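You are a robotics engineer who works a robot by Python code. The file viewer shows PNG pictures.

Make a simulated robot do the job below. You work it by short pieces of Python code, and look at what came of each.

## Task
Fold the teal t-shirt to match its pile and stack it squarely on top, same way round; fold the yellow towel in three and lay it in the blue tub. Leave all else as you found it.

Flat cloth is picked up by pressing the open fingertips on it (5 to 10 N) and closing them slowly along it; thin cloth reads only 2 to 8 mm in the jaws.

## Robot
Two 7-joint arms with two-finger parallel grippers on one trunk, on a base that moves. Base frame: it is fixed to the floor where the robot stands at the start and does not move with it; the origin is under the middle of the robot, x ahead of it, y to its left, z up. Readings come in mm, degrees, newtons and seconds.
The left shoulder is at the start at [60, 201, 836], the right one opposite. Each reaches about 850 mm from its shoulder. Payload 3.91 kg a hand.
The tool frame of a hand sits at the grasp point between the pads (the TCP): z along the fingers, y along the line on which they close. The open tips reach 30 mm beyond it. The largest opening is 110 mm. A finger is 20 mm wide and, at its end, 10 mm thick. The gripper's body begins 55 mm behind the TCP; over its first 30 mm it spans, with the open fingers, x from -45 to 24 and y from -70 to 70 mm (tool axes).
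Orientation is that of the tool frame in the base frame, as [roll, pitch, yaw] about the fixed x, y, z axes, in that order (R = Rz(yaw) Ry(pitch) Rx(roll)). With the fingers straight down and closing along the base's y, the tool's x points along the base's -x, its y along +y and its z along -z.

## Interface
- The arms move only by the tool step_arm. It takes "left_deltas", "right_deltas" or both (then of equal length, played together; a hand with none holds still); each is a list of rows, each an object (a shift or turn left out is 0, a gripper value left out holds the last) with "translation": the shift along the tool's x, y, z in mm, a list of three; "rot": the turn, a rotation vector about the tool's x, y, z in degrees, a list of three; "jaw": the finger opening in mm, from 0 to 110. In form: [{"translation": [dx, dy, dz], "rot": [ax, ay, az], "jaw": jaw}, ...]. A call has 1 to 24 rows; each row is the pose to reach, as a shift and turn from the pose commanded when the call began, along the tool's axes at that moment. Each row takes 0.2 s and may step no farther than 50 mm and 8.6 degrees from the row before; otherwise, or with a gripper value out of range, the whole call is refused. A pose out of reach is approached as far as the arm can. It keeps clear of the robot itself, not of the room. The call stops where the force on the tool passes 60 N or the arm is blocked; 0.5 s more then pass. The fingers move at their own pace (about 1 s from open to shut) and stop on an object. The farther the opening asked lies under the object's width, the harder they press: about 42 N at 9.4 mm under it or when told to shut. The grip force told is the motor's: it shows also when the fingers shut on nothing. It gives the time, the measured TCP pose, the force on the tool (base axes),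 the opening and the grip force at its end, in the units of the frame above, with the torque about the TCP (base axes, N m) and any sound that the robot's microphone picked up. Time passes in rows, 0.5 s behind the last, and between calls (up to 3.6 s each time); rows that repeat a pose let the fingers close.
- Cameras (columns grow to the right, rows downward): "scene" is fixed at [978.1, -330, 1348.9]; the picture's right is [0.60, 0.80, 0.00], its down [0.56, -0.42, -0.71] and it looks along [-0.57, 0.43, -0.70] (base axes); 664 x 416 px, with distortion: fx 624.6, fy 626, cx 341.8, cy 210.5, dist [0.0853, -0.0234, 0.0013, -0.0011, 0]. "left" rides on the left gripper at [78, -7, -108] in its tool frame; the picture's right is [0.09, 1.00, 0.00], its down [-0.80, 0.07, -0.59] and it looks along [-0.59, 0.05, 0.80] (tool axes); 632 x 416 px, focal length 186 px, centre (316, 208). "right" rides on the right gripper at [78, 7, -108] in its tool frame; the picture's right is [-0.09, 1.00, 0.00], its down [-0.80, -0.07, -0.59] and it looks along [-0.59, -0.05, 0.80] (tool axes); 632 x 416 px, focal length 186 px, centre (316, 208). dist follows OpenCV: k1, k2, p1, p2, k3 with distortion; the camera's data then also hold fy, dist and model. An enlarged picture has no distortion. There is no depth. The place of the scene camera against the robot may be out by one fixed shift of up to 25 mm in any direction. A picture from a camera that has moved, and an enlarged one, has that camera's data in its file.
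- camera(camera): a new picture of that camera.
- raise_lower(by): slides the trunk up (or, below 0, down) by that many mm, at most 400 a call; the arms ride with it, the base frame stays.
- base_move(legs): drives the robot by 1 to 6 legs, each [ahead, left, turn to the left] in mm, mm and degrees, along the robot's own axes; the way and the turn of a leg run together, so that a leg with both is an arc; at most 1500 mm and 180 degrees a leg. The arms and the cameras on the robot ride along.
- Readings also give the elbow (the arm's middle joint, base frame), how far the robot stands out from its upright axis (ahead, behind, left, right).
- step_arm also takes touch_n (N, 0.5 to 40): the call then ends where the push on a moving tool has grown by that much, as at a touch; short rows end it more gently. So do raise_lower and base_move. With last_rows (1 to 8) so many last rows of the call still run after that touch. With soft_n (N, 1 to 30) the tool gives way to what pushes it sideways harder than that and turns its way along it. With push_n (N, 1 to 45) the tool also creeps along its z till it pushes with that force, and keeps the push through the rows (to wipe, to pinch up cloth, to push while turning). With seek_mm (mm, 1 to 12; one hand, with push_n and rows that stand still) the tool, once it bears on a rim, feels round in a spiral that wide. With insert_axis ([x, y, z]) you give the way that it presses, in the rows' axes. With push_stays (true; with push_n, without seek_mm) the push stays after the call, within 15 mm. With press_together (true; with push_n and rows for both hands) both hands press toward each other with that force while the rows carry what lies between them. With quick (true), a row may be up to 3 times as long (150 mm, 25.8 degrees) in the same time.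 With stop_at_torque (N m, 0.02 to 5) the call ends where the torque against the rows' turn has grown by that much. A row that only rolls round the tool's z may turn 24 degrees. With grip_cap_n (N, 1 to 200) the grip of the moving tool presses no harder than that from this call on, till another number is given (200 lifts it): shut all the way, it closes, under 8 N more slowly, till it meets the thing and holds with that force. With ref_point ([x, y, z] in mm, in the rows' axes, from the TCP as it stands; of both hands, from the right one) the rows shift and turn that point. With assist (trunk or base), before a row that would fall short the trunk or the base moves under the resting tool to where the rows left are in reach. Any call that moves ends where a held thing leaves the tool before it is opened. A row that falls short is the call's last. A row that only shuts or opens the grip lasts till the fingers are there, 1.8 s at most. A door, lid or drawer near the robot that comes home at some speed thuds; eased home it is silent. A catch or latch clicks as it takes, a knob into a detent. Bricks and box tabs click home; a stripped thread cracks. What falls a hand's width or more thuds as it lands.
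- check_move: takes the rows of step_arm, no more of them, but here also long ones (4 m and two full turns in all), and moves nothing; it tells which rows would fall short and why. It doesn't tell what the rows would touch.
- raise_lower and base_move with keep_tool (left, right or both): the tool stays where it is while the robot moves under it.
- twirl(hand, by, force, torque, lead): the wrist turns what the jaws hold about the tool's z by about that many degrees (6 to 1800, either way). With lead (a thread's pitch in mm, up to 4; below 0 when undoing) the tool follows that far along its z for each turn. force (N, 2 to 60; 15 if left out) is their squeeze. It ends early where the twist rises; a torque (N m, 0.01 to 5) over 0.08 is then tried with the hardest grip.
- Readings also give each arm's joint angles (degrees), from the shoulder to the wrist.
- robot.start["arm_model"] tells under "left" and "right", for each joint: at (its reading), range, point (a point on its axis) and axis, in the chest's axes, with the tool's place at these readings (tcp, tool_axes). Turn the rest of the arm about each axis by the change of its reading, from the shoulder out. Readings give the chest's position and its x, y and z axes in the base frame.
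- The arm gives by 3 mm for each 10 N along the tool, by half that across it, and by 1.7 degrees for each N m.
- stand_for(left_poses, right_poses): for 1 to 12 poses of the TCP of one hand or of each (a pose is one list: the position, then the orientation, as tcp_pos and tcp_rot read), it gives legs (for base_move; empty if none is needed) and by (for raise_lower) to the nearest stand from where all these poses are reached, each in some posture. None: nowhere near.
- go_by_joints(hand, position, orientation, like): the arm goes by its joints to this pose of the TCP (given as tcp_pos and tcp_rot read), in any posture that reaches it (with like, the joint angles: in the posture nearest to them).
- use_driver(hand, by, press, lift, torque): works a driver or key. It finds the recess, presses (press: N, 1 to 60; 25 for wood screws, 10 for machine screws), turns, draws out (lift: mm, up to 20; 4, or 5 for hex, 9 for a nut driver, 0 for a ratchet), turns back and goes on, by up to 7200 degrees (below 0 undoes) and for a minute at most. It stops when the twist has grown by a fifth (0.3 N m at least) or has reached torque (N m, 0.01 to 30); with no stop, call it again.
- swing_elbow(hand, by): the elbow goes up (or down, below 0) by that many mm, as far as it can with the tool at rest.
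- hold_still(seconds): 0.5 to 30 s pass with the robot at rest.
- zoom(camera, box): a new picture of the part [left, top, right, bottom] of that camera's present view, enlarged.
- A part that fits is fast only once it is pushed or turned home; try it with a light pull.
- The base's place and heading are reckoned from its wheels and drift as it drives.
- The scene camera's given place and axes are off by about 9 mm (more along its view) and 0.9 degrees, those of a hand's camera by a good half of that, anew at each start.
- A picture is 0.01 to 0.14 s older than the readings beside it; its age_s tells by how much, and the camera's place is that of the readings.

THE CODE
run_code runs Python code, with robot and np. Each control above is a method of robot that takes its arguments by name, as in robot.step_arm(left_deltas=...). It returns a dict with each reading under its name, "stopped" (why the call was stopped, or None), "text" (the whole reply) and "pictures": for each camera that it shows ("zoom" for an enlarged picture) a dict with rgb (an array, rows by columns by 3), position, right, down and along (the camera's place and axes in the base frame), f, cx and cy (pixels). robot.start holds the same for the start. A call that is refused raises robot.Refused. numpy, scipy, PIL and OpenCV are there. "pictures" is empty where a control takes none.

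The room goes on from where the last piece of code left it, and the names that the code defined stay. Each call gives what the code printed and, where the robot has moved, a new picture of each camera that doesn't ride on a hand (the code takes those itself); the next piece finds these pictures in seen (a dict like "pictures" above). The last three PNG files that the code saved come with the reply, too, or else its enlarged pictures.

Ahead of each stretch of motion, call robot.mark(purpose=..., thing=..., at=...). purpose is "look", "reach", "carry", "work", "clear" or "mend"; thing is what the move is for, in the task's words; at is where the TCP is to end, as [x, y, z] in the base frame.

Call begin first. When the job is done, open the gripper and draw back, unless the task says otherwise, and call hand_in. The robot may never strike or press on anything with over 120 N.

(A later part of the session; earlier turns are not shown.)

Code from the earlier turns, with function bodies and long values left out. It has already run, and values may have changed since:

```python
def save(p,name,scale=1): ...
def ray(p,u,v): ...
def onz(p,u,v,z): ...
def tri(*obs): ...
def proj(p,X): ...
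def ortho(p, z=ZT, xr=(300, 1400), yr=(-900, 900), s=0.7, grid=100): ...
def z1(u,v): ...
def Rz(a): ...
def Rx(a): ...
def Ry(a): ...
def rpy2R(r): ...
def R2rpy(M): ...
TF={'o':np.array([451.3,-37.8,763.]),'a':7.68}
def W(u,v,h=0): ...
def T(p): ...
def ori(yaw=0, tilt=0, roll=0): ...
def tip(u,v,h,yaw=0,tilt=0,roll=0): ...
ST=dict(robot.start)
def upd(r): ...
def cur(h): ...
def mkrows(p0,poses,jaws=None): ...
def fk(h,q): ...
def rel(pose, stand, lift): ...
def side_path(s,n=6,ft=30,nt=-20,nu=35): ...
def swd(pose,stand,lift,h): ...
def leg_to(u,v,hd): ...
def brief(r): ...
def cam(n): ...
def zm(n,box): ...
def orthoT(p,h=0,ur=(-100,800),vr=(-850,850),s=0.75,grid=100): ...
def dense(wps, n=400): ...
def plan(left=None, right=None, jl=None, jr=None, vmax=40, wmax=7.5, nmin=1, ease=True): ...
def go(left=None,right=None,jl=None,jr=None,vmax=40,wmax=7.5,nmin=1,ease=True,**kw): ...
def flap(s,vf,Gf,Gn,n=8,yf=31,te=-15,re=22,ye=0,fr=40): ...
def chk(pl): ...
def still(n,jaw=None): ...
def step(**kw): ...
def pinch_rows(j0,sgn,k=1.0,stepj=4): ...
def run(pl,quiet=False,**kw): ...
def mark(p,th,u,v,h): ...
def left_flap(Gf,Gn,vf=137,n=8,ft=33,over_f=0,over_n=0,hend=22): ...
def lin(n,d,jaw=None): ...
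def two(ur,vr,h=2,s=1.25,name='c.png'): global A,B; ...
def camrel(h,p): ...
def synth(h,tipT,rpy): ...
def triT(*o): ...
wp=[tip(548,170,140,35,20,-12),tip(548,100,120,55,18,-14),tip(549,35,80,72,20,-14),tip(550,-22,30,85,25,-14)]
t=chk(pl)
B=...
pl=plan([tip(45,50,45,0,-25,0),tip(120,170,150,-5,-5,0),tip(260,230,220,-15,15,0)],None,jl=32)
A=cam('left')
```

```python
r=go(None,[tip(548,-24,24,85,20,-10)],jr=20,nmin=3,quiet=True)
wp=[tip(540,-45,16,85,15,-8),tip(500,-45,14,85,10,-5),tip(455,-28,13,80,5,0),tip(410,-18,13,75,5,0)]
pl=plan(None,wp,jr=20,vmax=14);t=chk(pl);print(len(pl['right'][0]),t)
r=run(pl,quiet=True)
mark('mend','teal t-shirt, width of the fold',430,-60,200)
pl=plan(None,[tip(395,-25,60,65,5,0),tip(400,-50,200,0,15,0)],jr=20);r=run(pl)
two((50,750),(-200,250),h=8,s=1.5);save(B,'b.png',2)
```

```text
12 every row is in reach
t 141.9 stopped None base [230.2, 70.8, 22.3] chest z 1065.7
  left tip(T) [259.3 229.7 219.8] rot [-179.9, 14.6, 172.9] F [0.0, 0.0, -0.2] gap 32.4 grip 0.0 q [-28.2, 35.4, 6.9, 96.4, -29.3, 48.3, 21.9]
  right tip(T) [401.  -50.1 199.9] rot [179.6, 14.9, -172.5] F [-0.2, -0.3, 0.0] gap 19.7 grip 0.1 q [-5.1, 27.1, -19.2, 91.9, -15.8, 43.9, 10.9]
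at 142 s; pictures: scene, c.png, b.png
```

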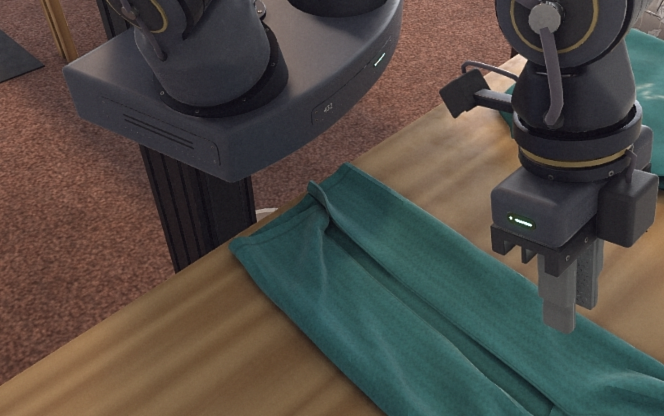

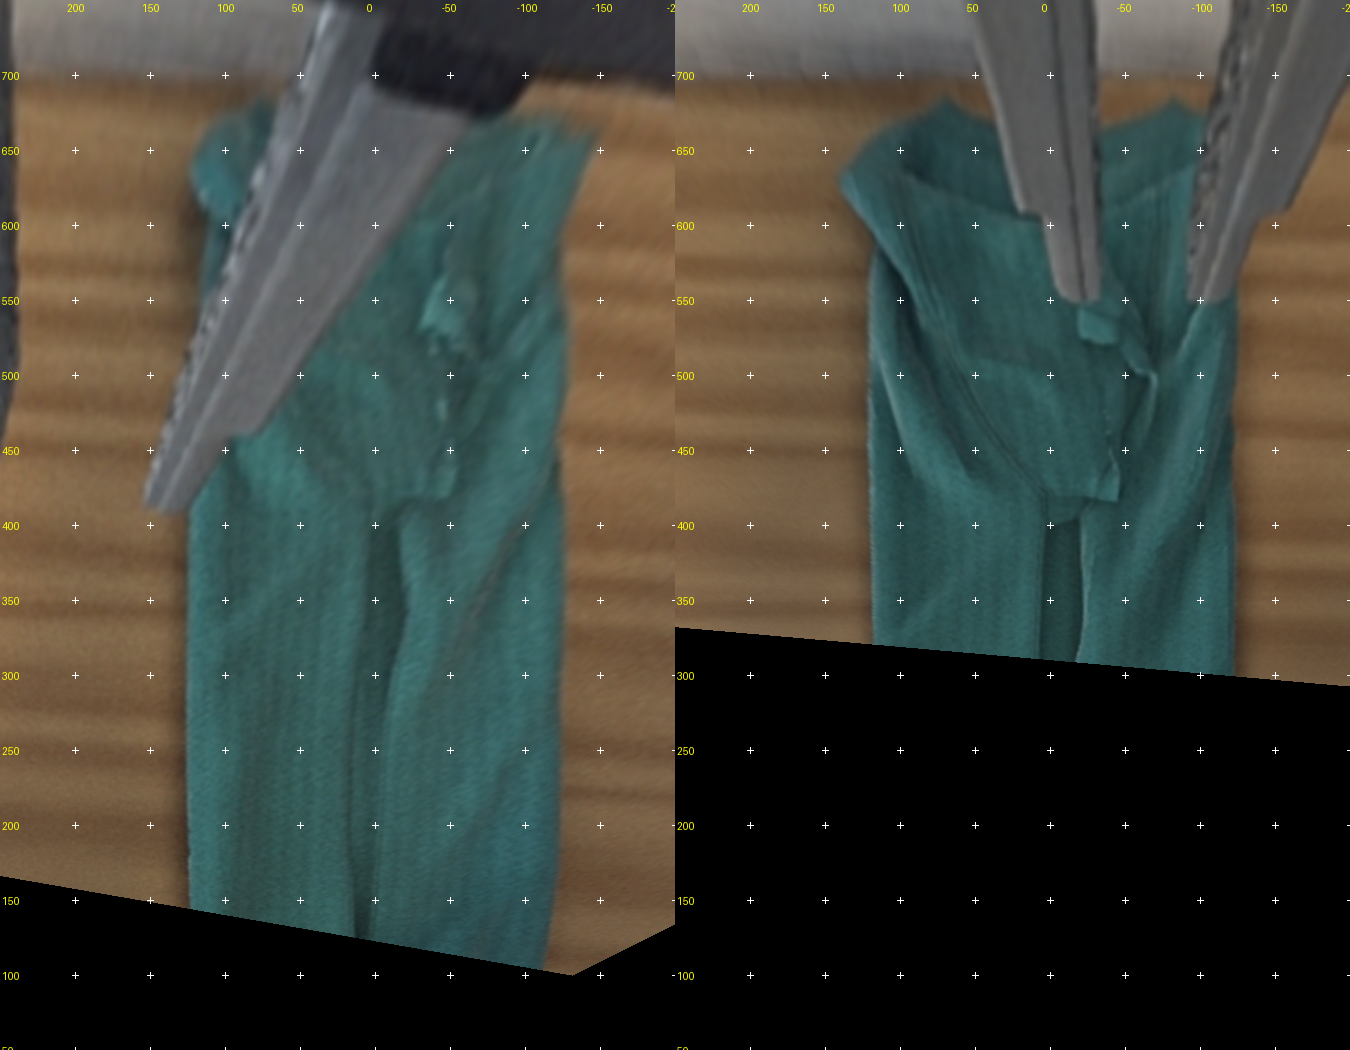

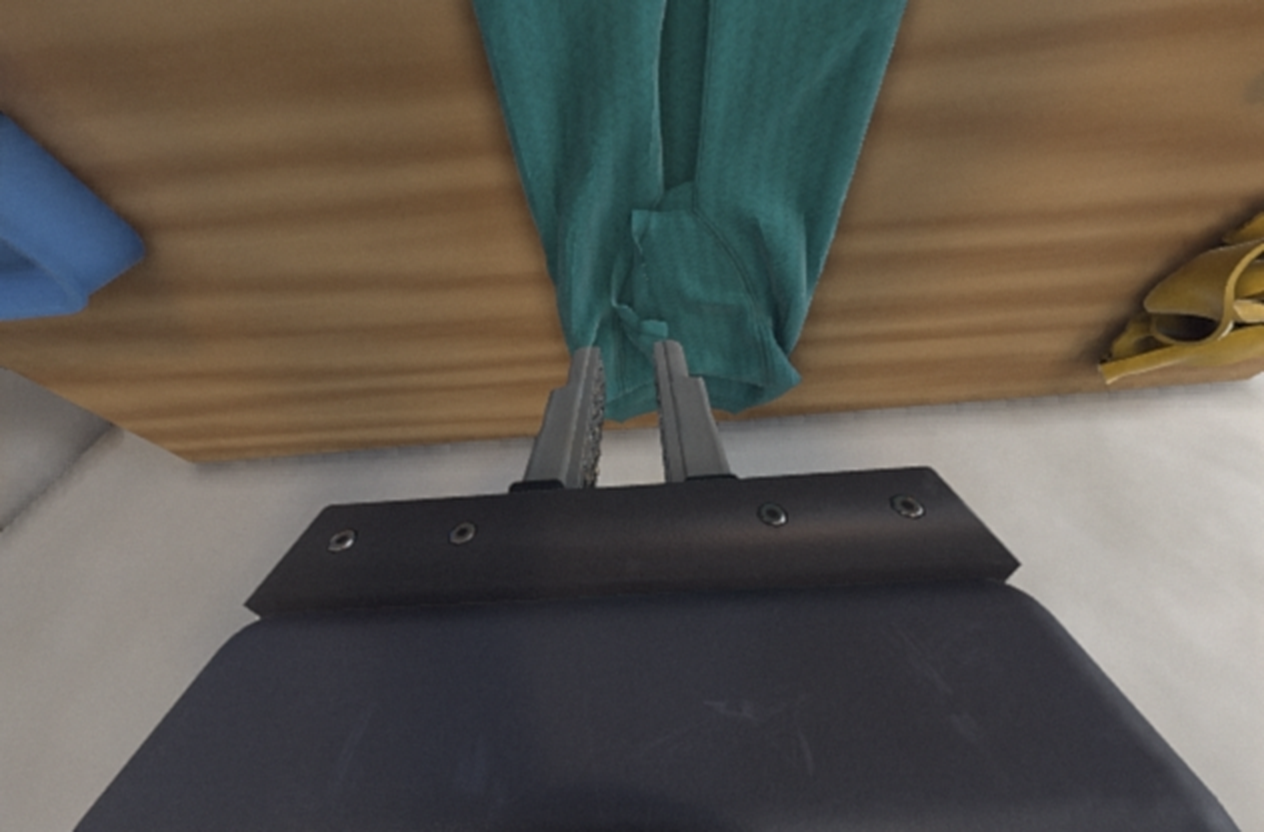

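```python
mark('work','teal t-shirt, smoothing the side folds',540,-82,30)
r=upd(robot.base_move(legs=[leg_to(-105,0,0)]));brief(r)
x,y,h=ST['robot x, y, heading'];print(T([x,y,0]),h-TF['a'])
PLb=cam('left')
pl=plan([tip(440,80,150,-50,10),tip(535,88,55,-90,15)],[tip(470,-170,150,40,10),tip(535,-88,55,90,15)],jl=110,jr=110);t=chk(pl);print(t)
if t.startswith('every'):
    r=run(pl)
    two((350,750),(-200,200),h=8,s=1.8);save(A,'a.png',2);orthoT(PLb,h=8,ur=(100,750),vr=(-250,450),s=1.4,grid=50).save('b.png')
```

```text
t 143.7 stopped None base [345.5, -49.4, 7.7] chest z 1065.7
  left tip(T) [367.6 -25.5 219.5] rot [-179.9, 14.9, 158.5] F [-0.1, -0.2, 0.0] gap 32.4 grip 0.0 q [-28.3, 35.2, 6.8, 96.7, -29.5, 47.9, 22.0]
  right tip(T) [ 435.6 -332.1  199.1] rot [179.8, 14.9, 173.3] F [-0.5, -0.2, -0.1] gap 19.7 grip 0.1 q [-5.2, 27.2, -19.3, 92.0, -16.0, 43.8, 11.0]
[-106.40119141    2.64319244 -763.        ] 0.020000000000000462
every row is in reach
t 147.9 stopped None base [345.5, -49.4, 7.7] chest z 1065.7
  left tip(T) [535.6  88.3  54.7] rot [-179.8, 15.0, 97.9] F [-0.2, 0.1, -0.6] gap 109.9 grip 0.1 q [5.9, 69.9, 23.9, 53.5, -31.2, 62.4, -71.4]
  right tip(T) [534.8 -88.3  53.8] rot [180.0, 15.0, -82.5] F [-0.6, -0.3, -0.1] gap 109.9 grip 0.1 q [2.5, 68.4, 15.4, 54.4, -22.4, 59.9, -74.9]
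at 148 s; pictures: scene, c.png, a.png, b.png
```

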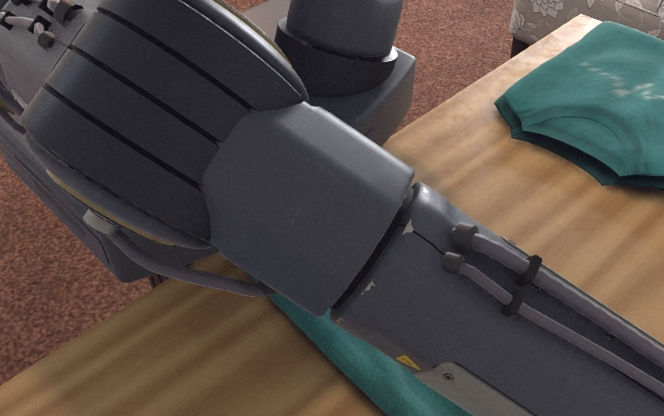

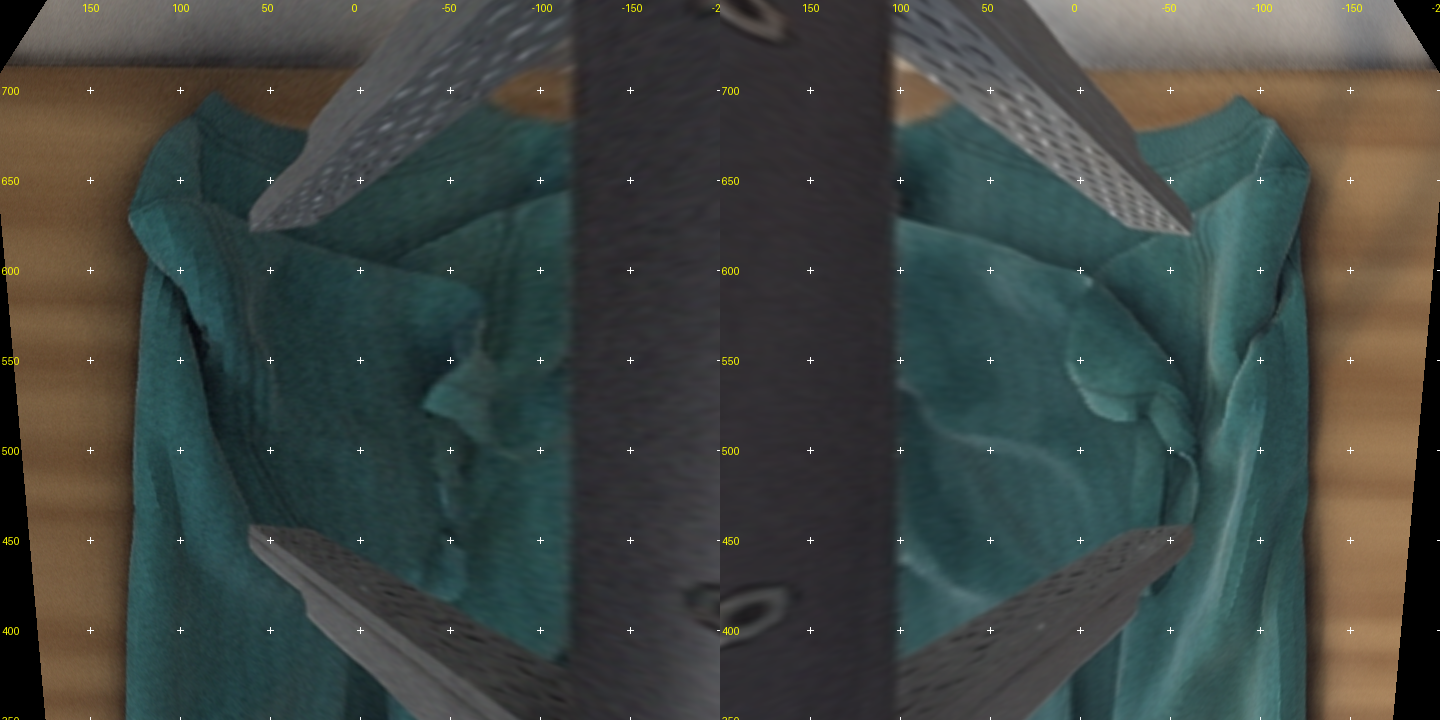

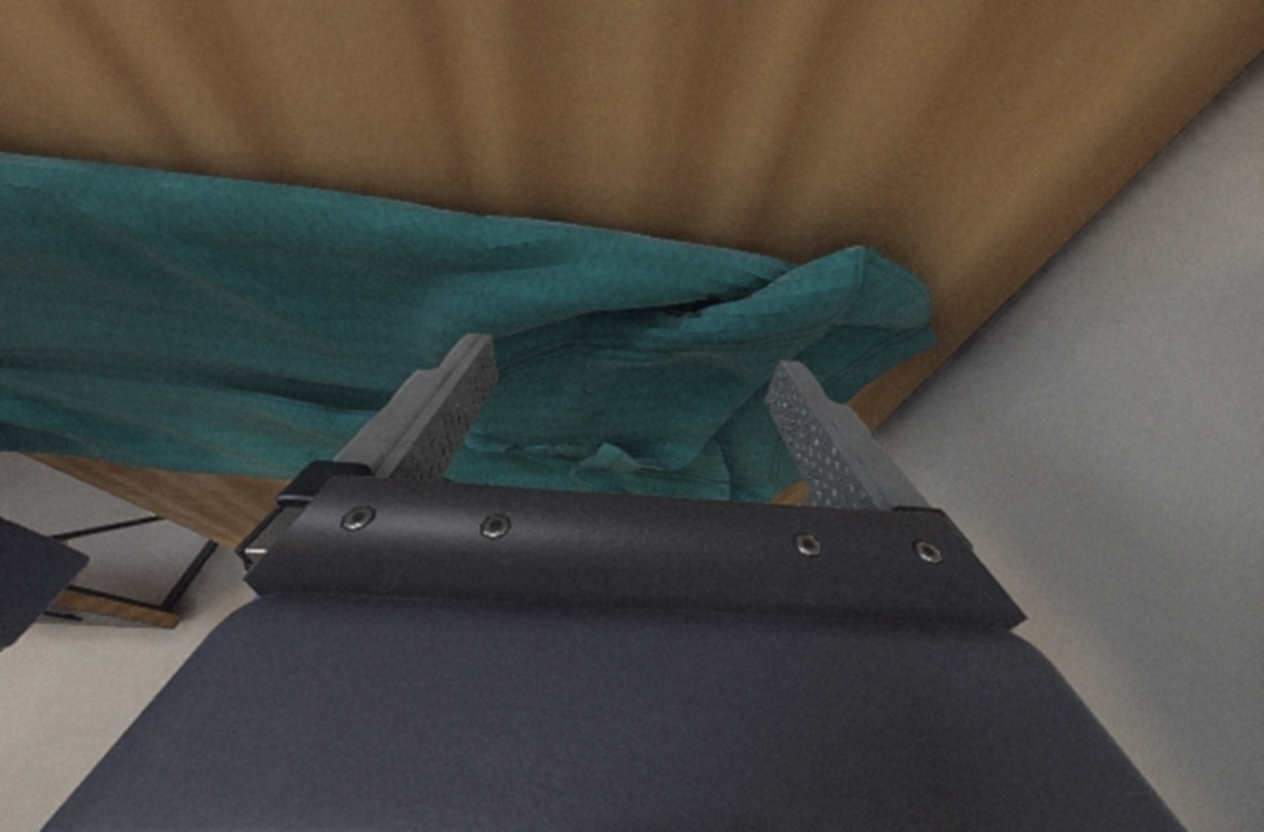

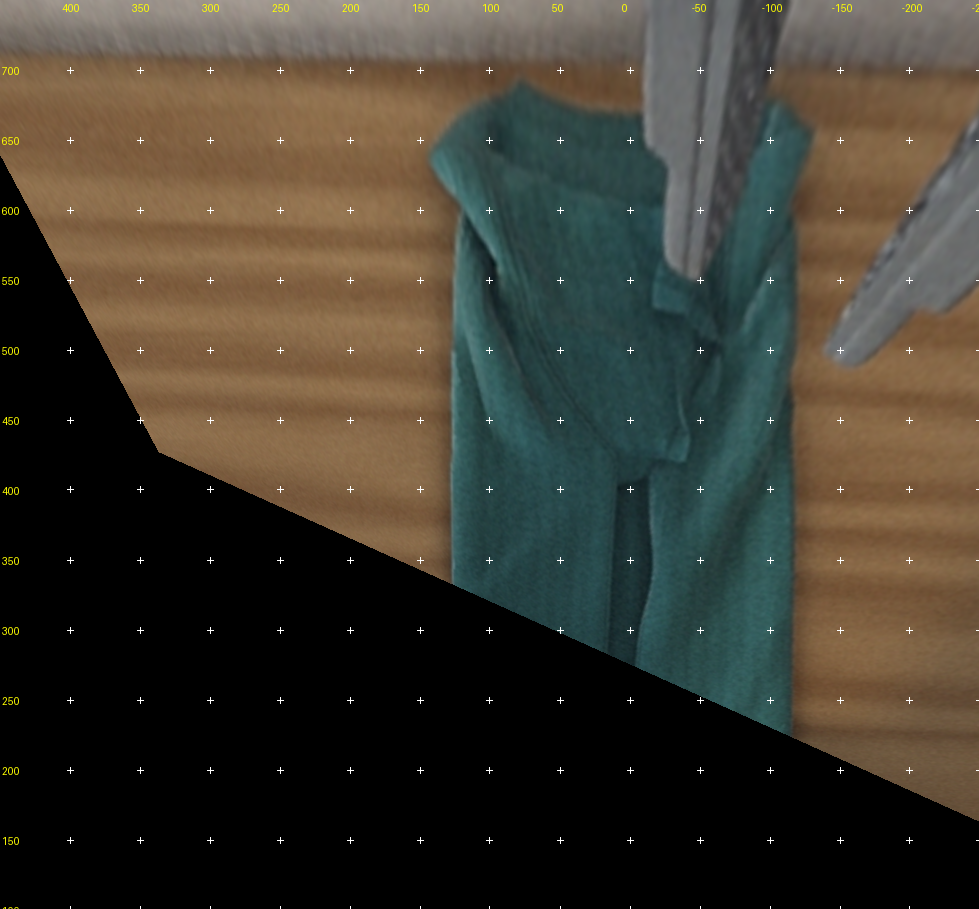

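```python
r=go([tip(535,84,10,-90,15)],[tip(535,-80,10,90,15)],vmax=20,quiet=True)
def tl(h,d):  # table-frame shift -> tool axes
    return cur(h)[1].T@(Rz(TF['a'])@np.array(d,float))
r=step(left_deltas=still(2),right_deltas=still(2),push_n=3)
r=step(left_deltas=lin(7,tl('left',[0,28,0])),right_deltas=lin(7,tl('right',[0,-30,0])),push_n=3)
two((300,750),(-200,200),h=6,s=1.8);save(A,'a.png',2);save(B,'b.png',2)
```

```text
NOTE ['left_mean force: [0.11, 0.12, 0.55]', 'right_mean force: [-0.48, -0.12, 0.18]']
t 150.0 stopped None base [345.5, -49.5, 7.7] chest z 1065.7
  left tip(T) [535.2  83.5   8.6] rot [-179.9, 15.0, 97.8] F [0.2, 0.2, 1.0] gap 109.9 grip 0.1 q [6.3, 74.8, 22.6, 52.3, -32.0, 58.4, -72.0]
  right tip(T) [534.5 -79.4   8.1] rot [179.9, 15.0, -82.0] F [-0.3, -0.2, 0.4] gap 109.9 grip 0.0 q [2.8, 73.9, 14.7, 52.3, -23.1, 56.7, -75.7]
t 152.0 stopped None base [345.5, -49.5, 7.7] chest z 1065.8
  left tip(T) [535.5 107.    5.9] rot [179.5, 15.5, 97.1] F [0.0, -3.4, 6.0] gap 109.9 grip 0.1 q [9.1, 73.9, 23.0, 53.2, -31.9, 57.8, -75.1]
  right tip(T) [ 534.5 -107.3    3.3] rot [179.9, 15.2, -82.0] F [-0.9, 2.4, 3.0] gap 109.9 grip 0.0 q [5.8, 73.2, 14.9, 52.7, -23.0, 56.7, -78.6]
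at 152 s; pictures: scene, c.png, a.png, b.png
```

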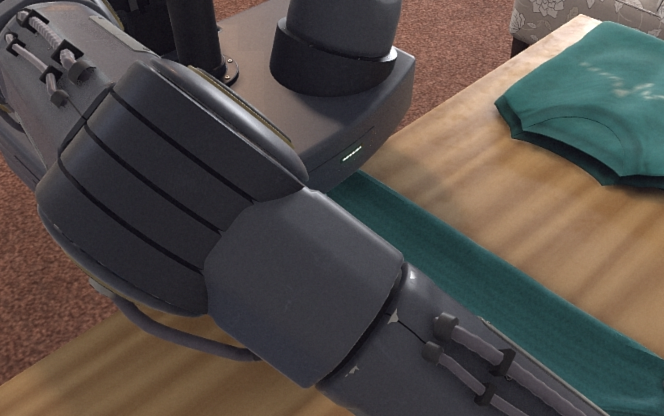

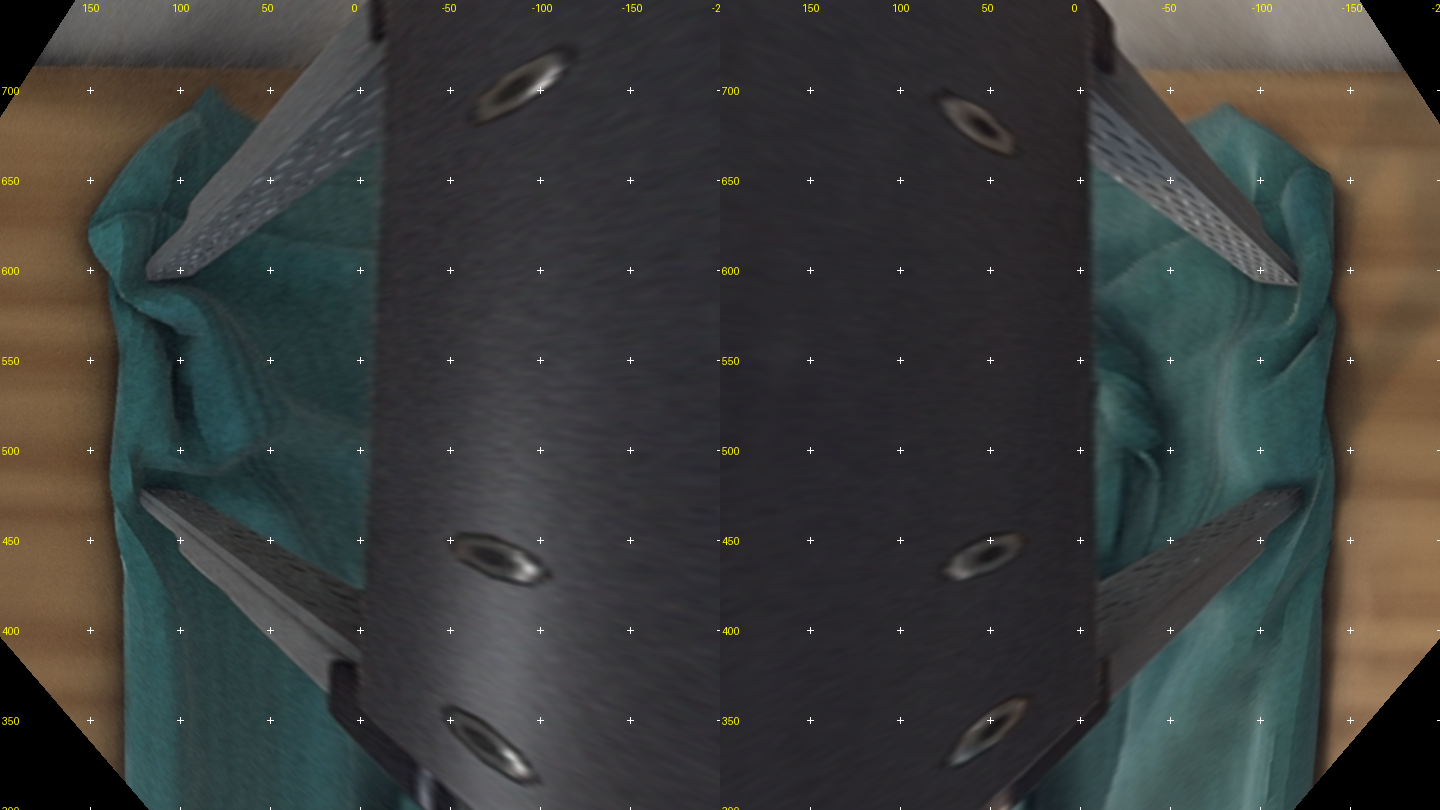

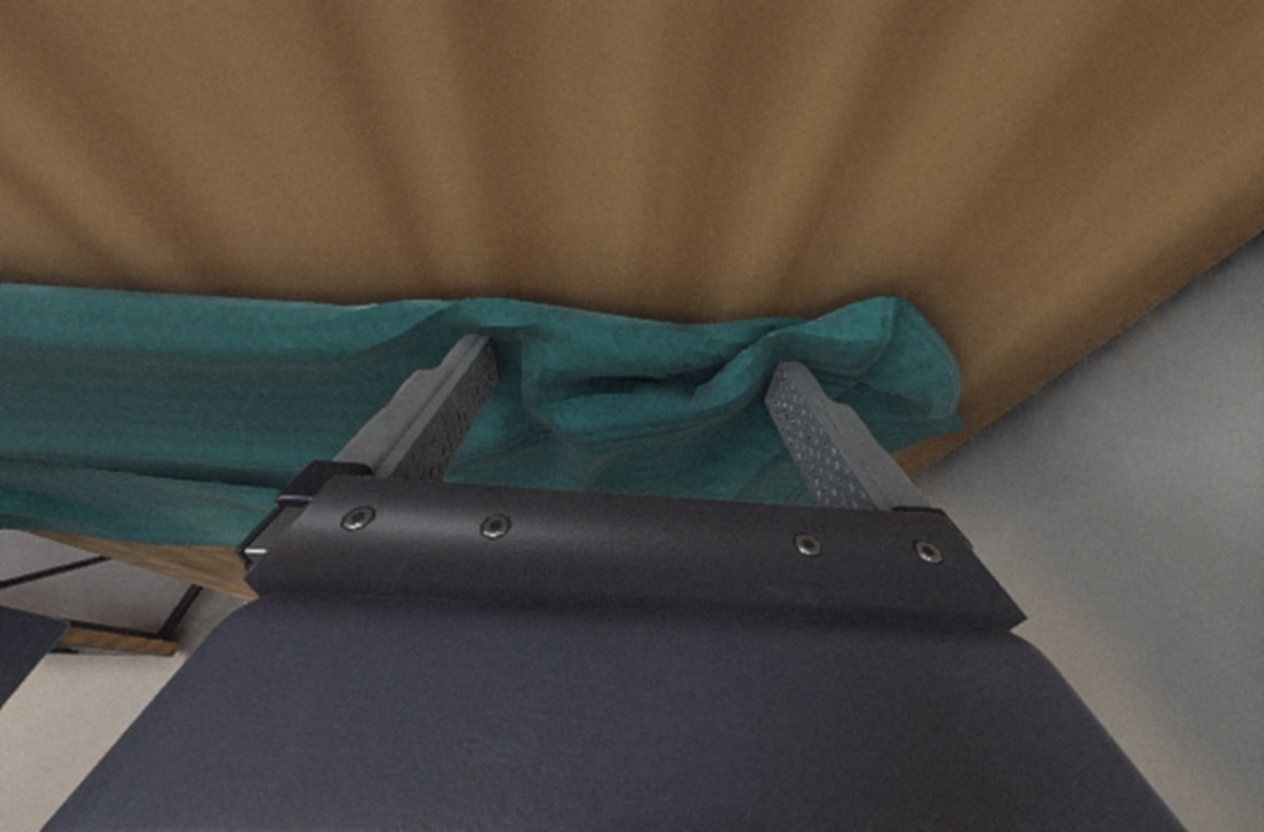

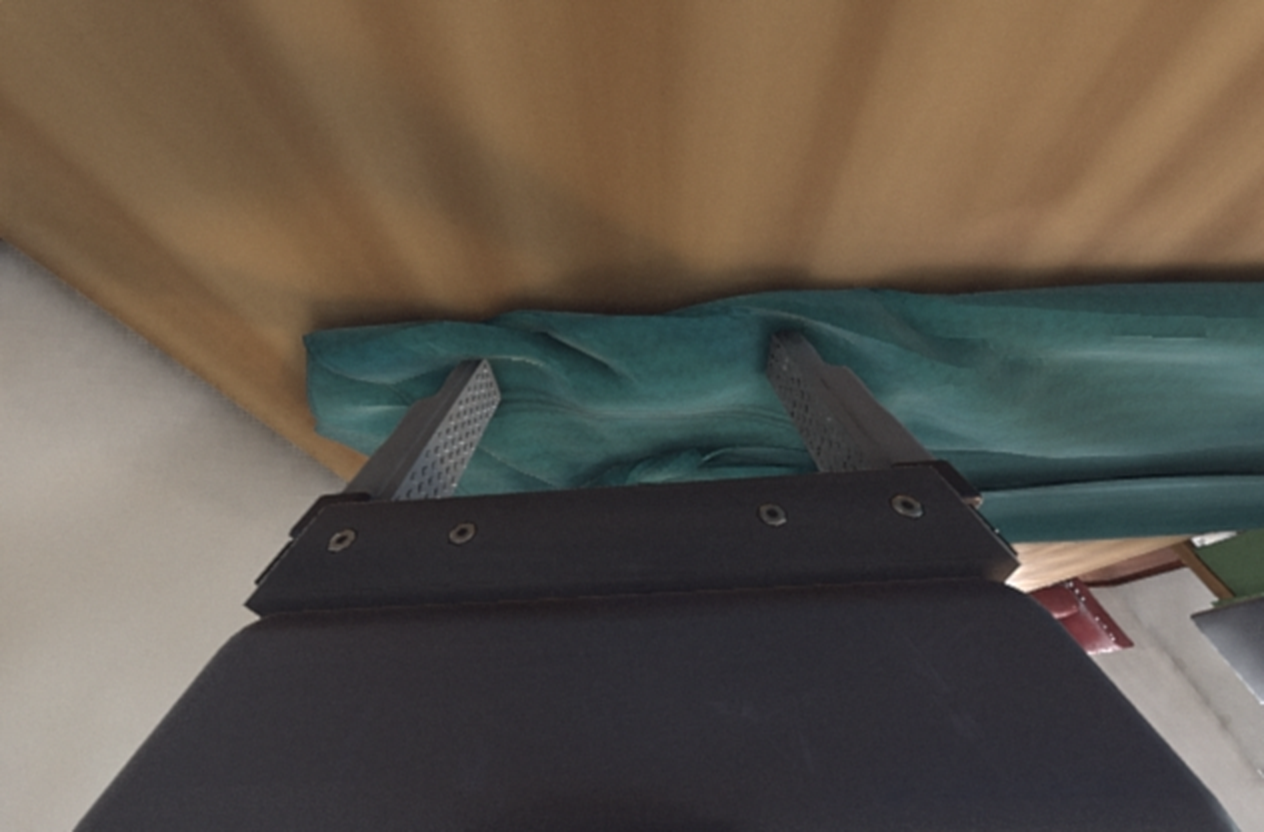

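```python
mark('work','teal t-shirt, smoothing the side folds',295,-105,35)
r=go([tip(530,108,50,-90,15),tip(310,92,50,-90,15),tip(297,90,8,-90,15)],[tip(530,-108,50,90,15),tip(310,-88,50,90,15),tip(297,-86,8,90,15)],vmax=35,quiet=True)
r=step(left_deltas=still(2)+lin(6,tl('left',[0,19,0])),right_deltas=still(2)+lin(6,tl('right',[0,-24,0])),push_n=2.5)
mark('reach','teal t-shirt, hem corners',40,-85,40)
r=go([tip(295,110,55,-90,15),tip(270,110,190,-30,5)],[tip(295,-110,55,90,15),tip(270,-110,190,30,5)],jl=40,jr=40)
two((50,750),(-250,250),h=8,s=1.5);save(A,'a.png',2)
```

```text
t 157.3 stopped None base [345.5, -49.4, 7.7] chest z 1065.8
  left tip(T) [296.8 107.9   4.1] rot [-179.7, 14.8, 98.1] F [0.7, -2.1, 3.3] gap 109.9 grip 0.0 q [7.6, 49.6, 10.7, 115.1, -41.0, 20.6, -51.3]
  right tip(T) [ 296.5 -107.2    3.5] rot [-179.9, 15.1, -82.4] F [-0.6, 3.1, 5.0] gap 109.9 grip 0.1 q [3.4, 49.1, 5.4, 115.4, -30.9, 17.8, -60.1]
t 160.1 stopped None base [345.5, -49.5, 7.7] chest z 1065.7
  left tip(T) [269.5 110.9 188.1] rot [179.8, 5.0, 157.8] F [-0.1, 0.0, -0.2] gap 40.5 grip 0.1 q [-21.2, 19.1, 0.6, 119.5, -25.6, 46.6, 9.6]
  right tip(T) [ 270.3 -110.2  188.8] rot [-179.5, 5.0, -142.6] F [-0.6, 0.1, -0.1] gap 40.5 grip 0.0 q [-31.7, 19.6, -11.4, 119.4, -20.8, 45.4, 5.8]
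at 160 s; pictures: scene, c.png, a.png
```

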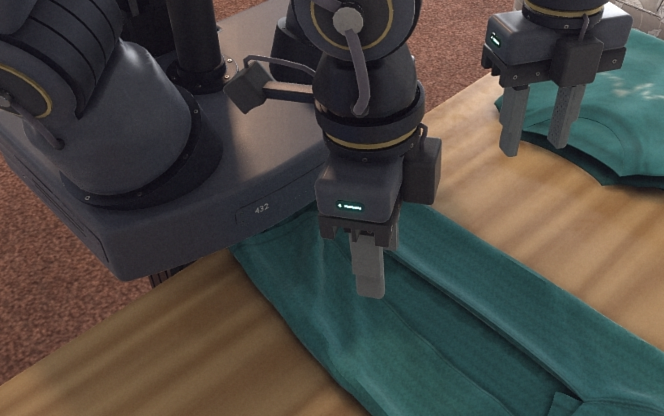

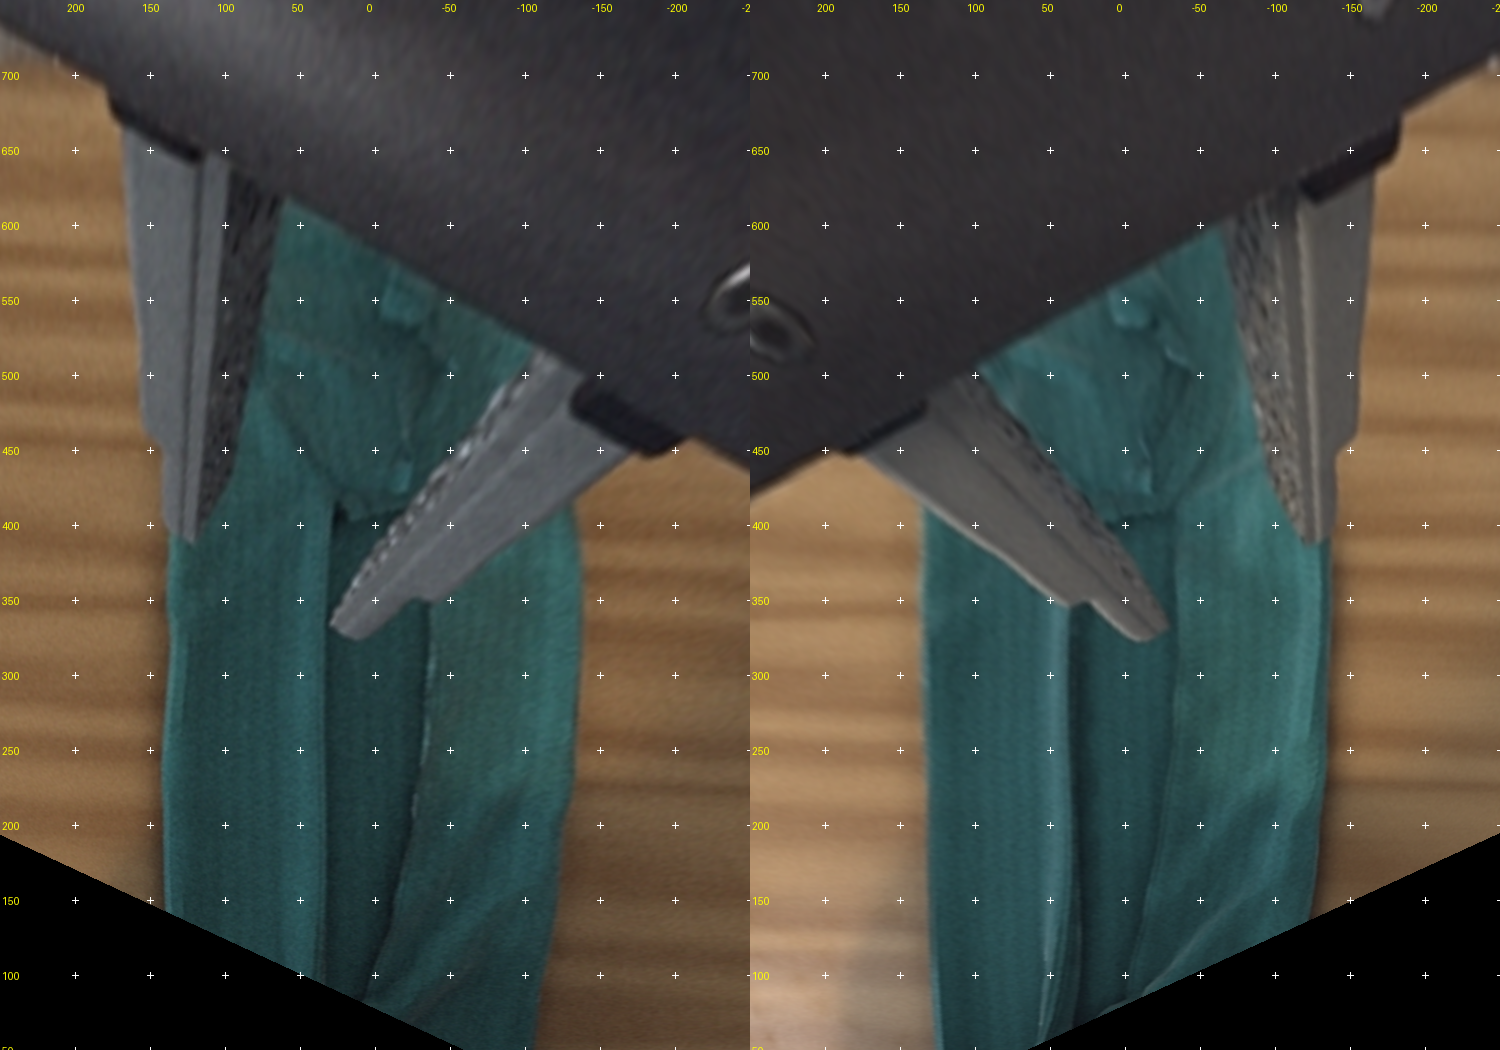

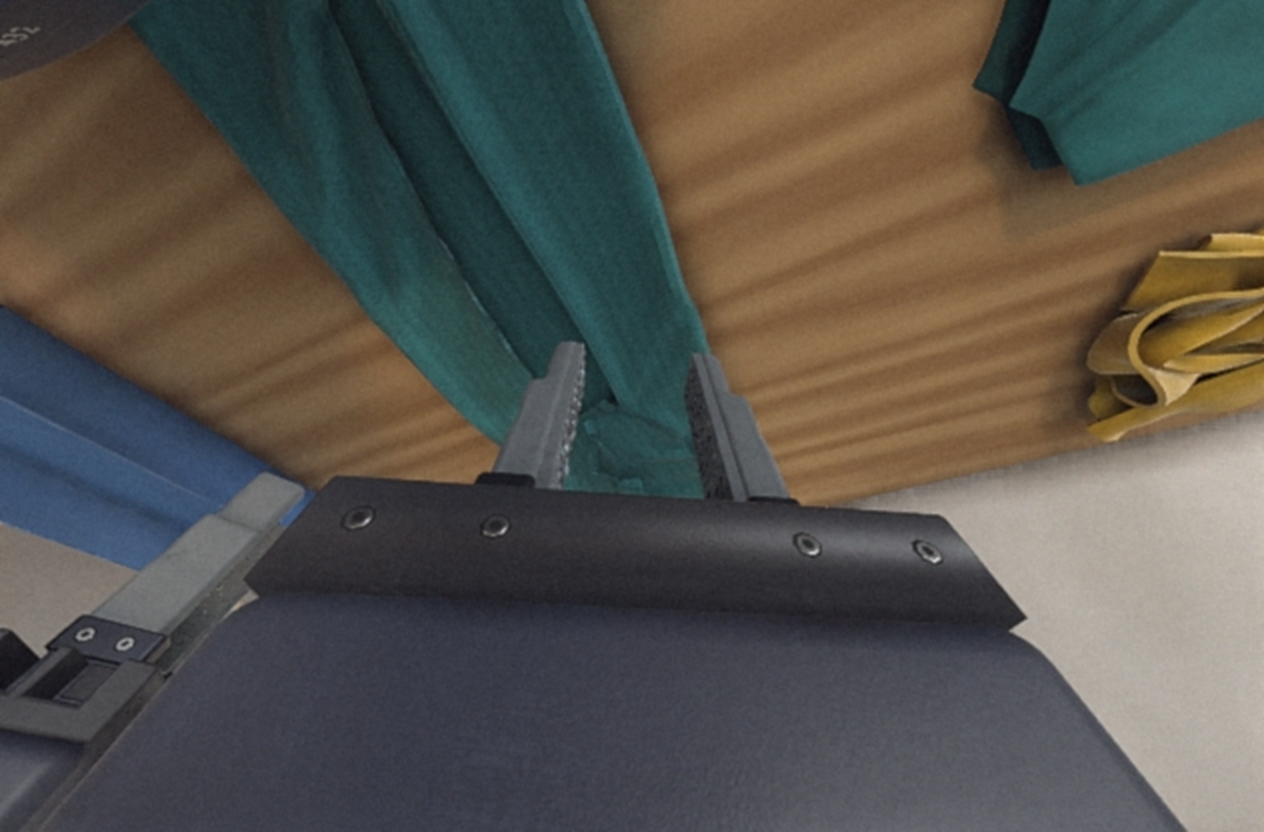

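```python
r=upd(robot.base_move(legs=[leg_to(-300,8,0)]))
x,y,h=ST['robot x, y, heading'];print(T([x,y,0]),h-TF['a'])
pl=plan([tip(32,106,40,-90,10)],[tip(32,-82,40,90,10)],jl=38,jr=38);t=chk(pl);print(t)
r=run(pl)
two((-60,160),(-160,190),h=4,s=2.1);save(zm('scene',[210,140,430,300]),'a.png',1.8)
```

```text
[-301.22133198    8.83454344 -763.        ] 0.020000000000000462
every row is in reach
t 164.7 stopped None base [151.5, -69.3, 7.7] chest z 1065.7
  left tip(T) [ 31.1 105.9  40.4] rot [-179.9, 10.0, 97.7] F [-0.2, 0.3, -0.3] gap 37.5 grip 0.1 q [-6.0, 40.5, 4.3, 129.1, -47.0, 17.6, -35.1]
  right tip(T) [ 31.8 -81.8  40.2] rot [179.9, 10.1, -82.5] F [0.0, -0.2, 0.2] gap 37.5 grip 0.1 q [-12.9, 41.3, -1.1, 128.7, -37.3, 15.0, -41.1]
at 165 s; pictures: scene, c.png, a.png
```

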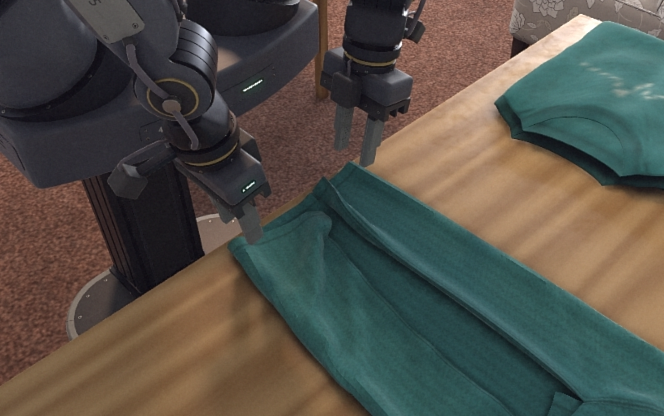

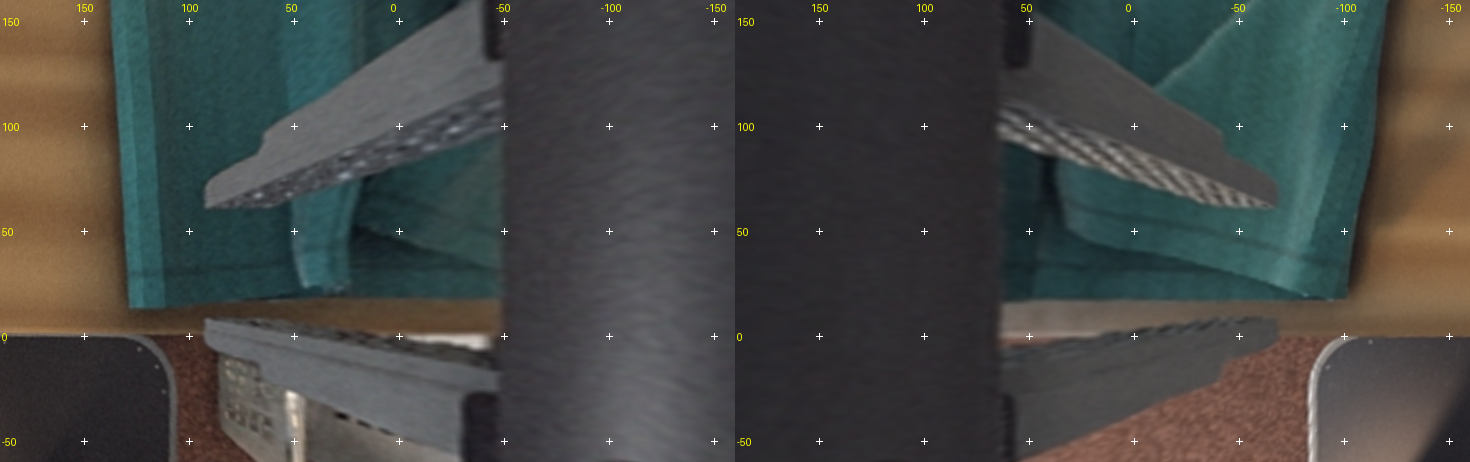

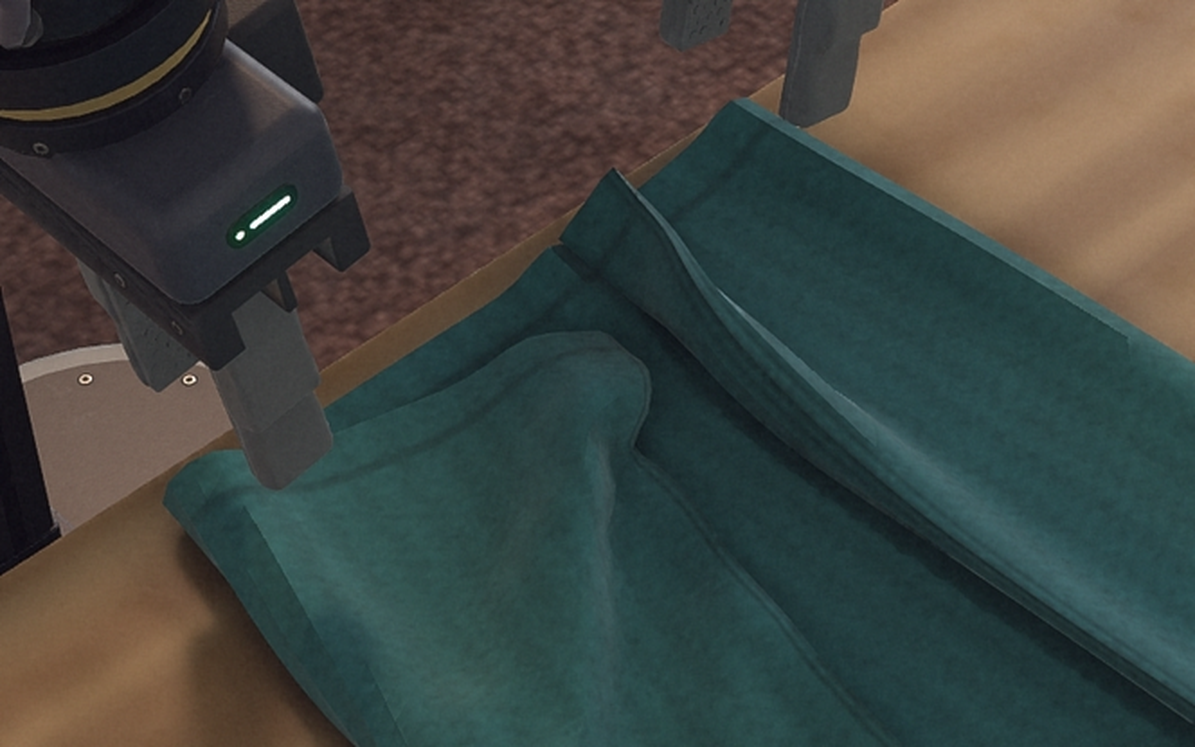

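```python
r=go([tip(42,105,7,-90,10)],[tip(44,-80,7,90,10)],vmax=20,quiet=True)
mark('work','teal t-shirt, fold in half',550,-80,50)
r=step(left_deltas=still(5),right_deltas=still(5),push_n=8)
r=step(left_deltas=pinch_rows(38,1),right_deltas=pinch_rows(38,-1),push_n=8)
save(zm('left',[216,100,416,260]),'a.png',1.2);save(zm('right',[216,100,416,260]),'b.png',1.2)
```

```text
NOTE ['left_mean force: [-0.48, 1.34, 4.62]', 'right_mean force: [-0.23, -0.95, 3.73]']
t 167.0 stopped None base [151.5, -69.3, 7.7] chest z 1065.9
  left tip(T) [ 42.4 104.7   3.2] rot [-179.9, 9.8, 97.7] F [-0.7, 1.9, 7.4] gap 37.5 grip 0.2 q [-8.4, 48.3, -1.3, 125.5, -50.3, 11.9, -32.9]
  right tip(T) [ 44.3 -79.2   2.5] rot [-179.8, 9.7, -81.9] F [-0.1, -1.5, 9.0] gap 37.3 grip 0.1 q [-14.6, 49.5, -5.5, 124.9, -39.5, 9.5, -40.1]
NOTE ['left_mean force: [-2.23, 0.5, 7.71]', 'right_mean force: [-2.95, -0.96, 8.39]']
t 169.4 stopped None base [151.5, -69.3, 7.7] chest z 1065.8
  left tip(T) [ 58.8 103.8   2.6] rot [-179.9, 10.0, 97.7] F [-2.6, 0.7, 8.2] gap 2.2 grip 41.5 q [-5.0, 48.9, 2.0, 122.2, -49.2, 15.2, -35.5]
  right tip(T) [ 60.5 -79.1   2.3] rot [-179.9, 9.6, -82.4] F [-2.9, -0.7, 8.1] gap 5.7 grip 5.4 q [-11.8, 49.9, -3.0, 121.7, -39.0, 12.8, -41.5]
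at 169 s; pictures: scene, a.png, b.png
```

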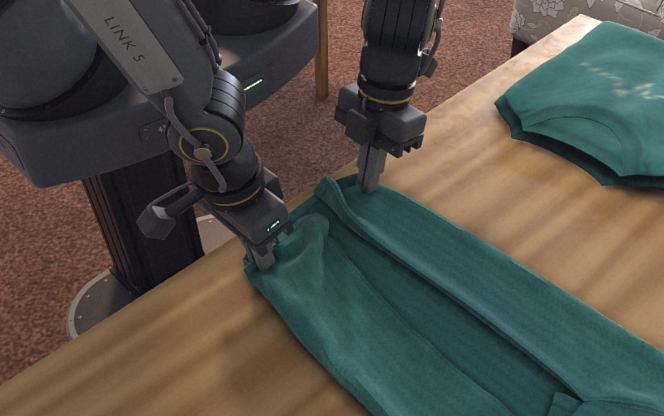

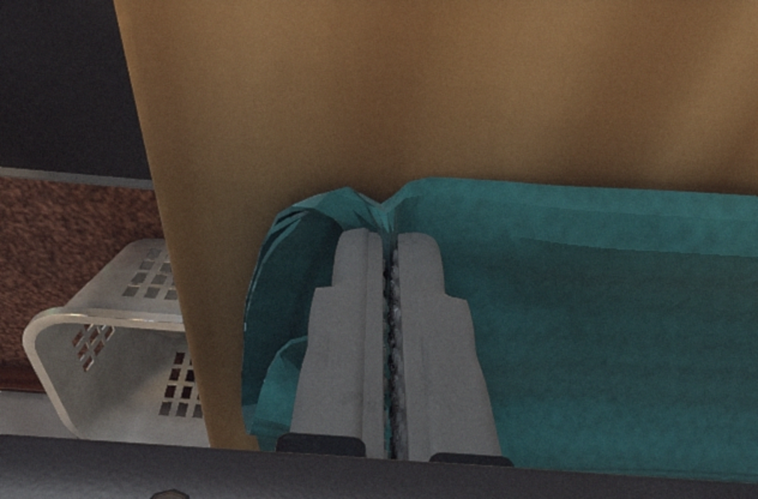

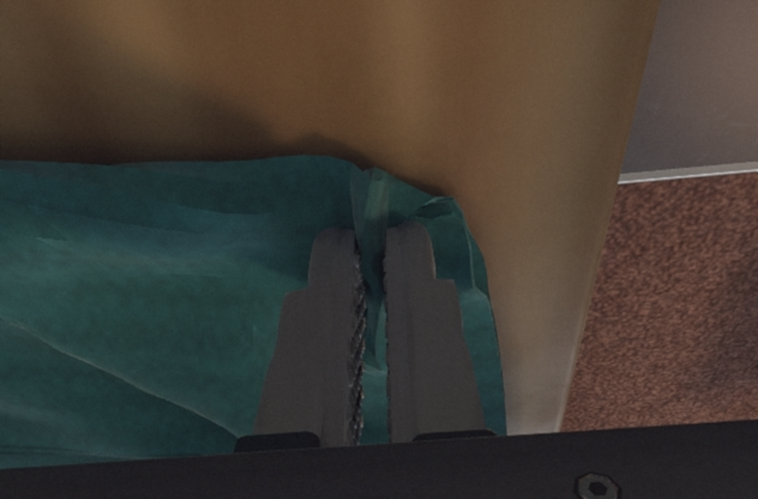

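```python
def pair(u,h,vl=106,vr=-81,tilt=10,lean=0):
    # closing axis along u; lean>0: fingers point ahead (+u)
    return tip(u,vl,h,-90,tilt,lean),tip(u,vr,h,90,tilt,-lean)
w=[pair(45,22),pair(-12,28),pair(20,95,lean=-5),pair(100,165,lean=-5),pair(180,205)]
pl=plan([a for a,b in w],[b for a,b in w],jl=0,jr=0,vmax=25);t=chk(pl);print(len(pl['left'][0]),t)
if t.startswith('every'):
    r=run(pl)
    A=cam('left');B=cam('right');save(A,'a.png',1.5);save(B,'b.png',1.5)
```

```text
16 every row is in reach
t 173.0 stopped None base [151.5, -69.3, 7.7] chest z 1065.7
  left tip(T) [180.7 106.6 202.6] rot [179.8, 10.0, 97.6] F [0.0, 0.3, -0.7] gap 2.2 grip 41.2 q [3.7, 34.1, 24.5, 93.9, -27.0, 60.2, -58.2]
  right tip(T) [180.9 -81.2 201.9] rot [179.8, 10.5, -82.0] F [-0.2, -0.4, -0.1] gap 3.5 grip 41.8 q [-2.4, 34.0, 17.5, 93.3, -22.1, 59.0, -60.5]
at 173 s; pictures: scene, a.png, b.png
```

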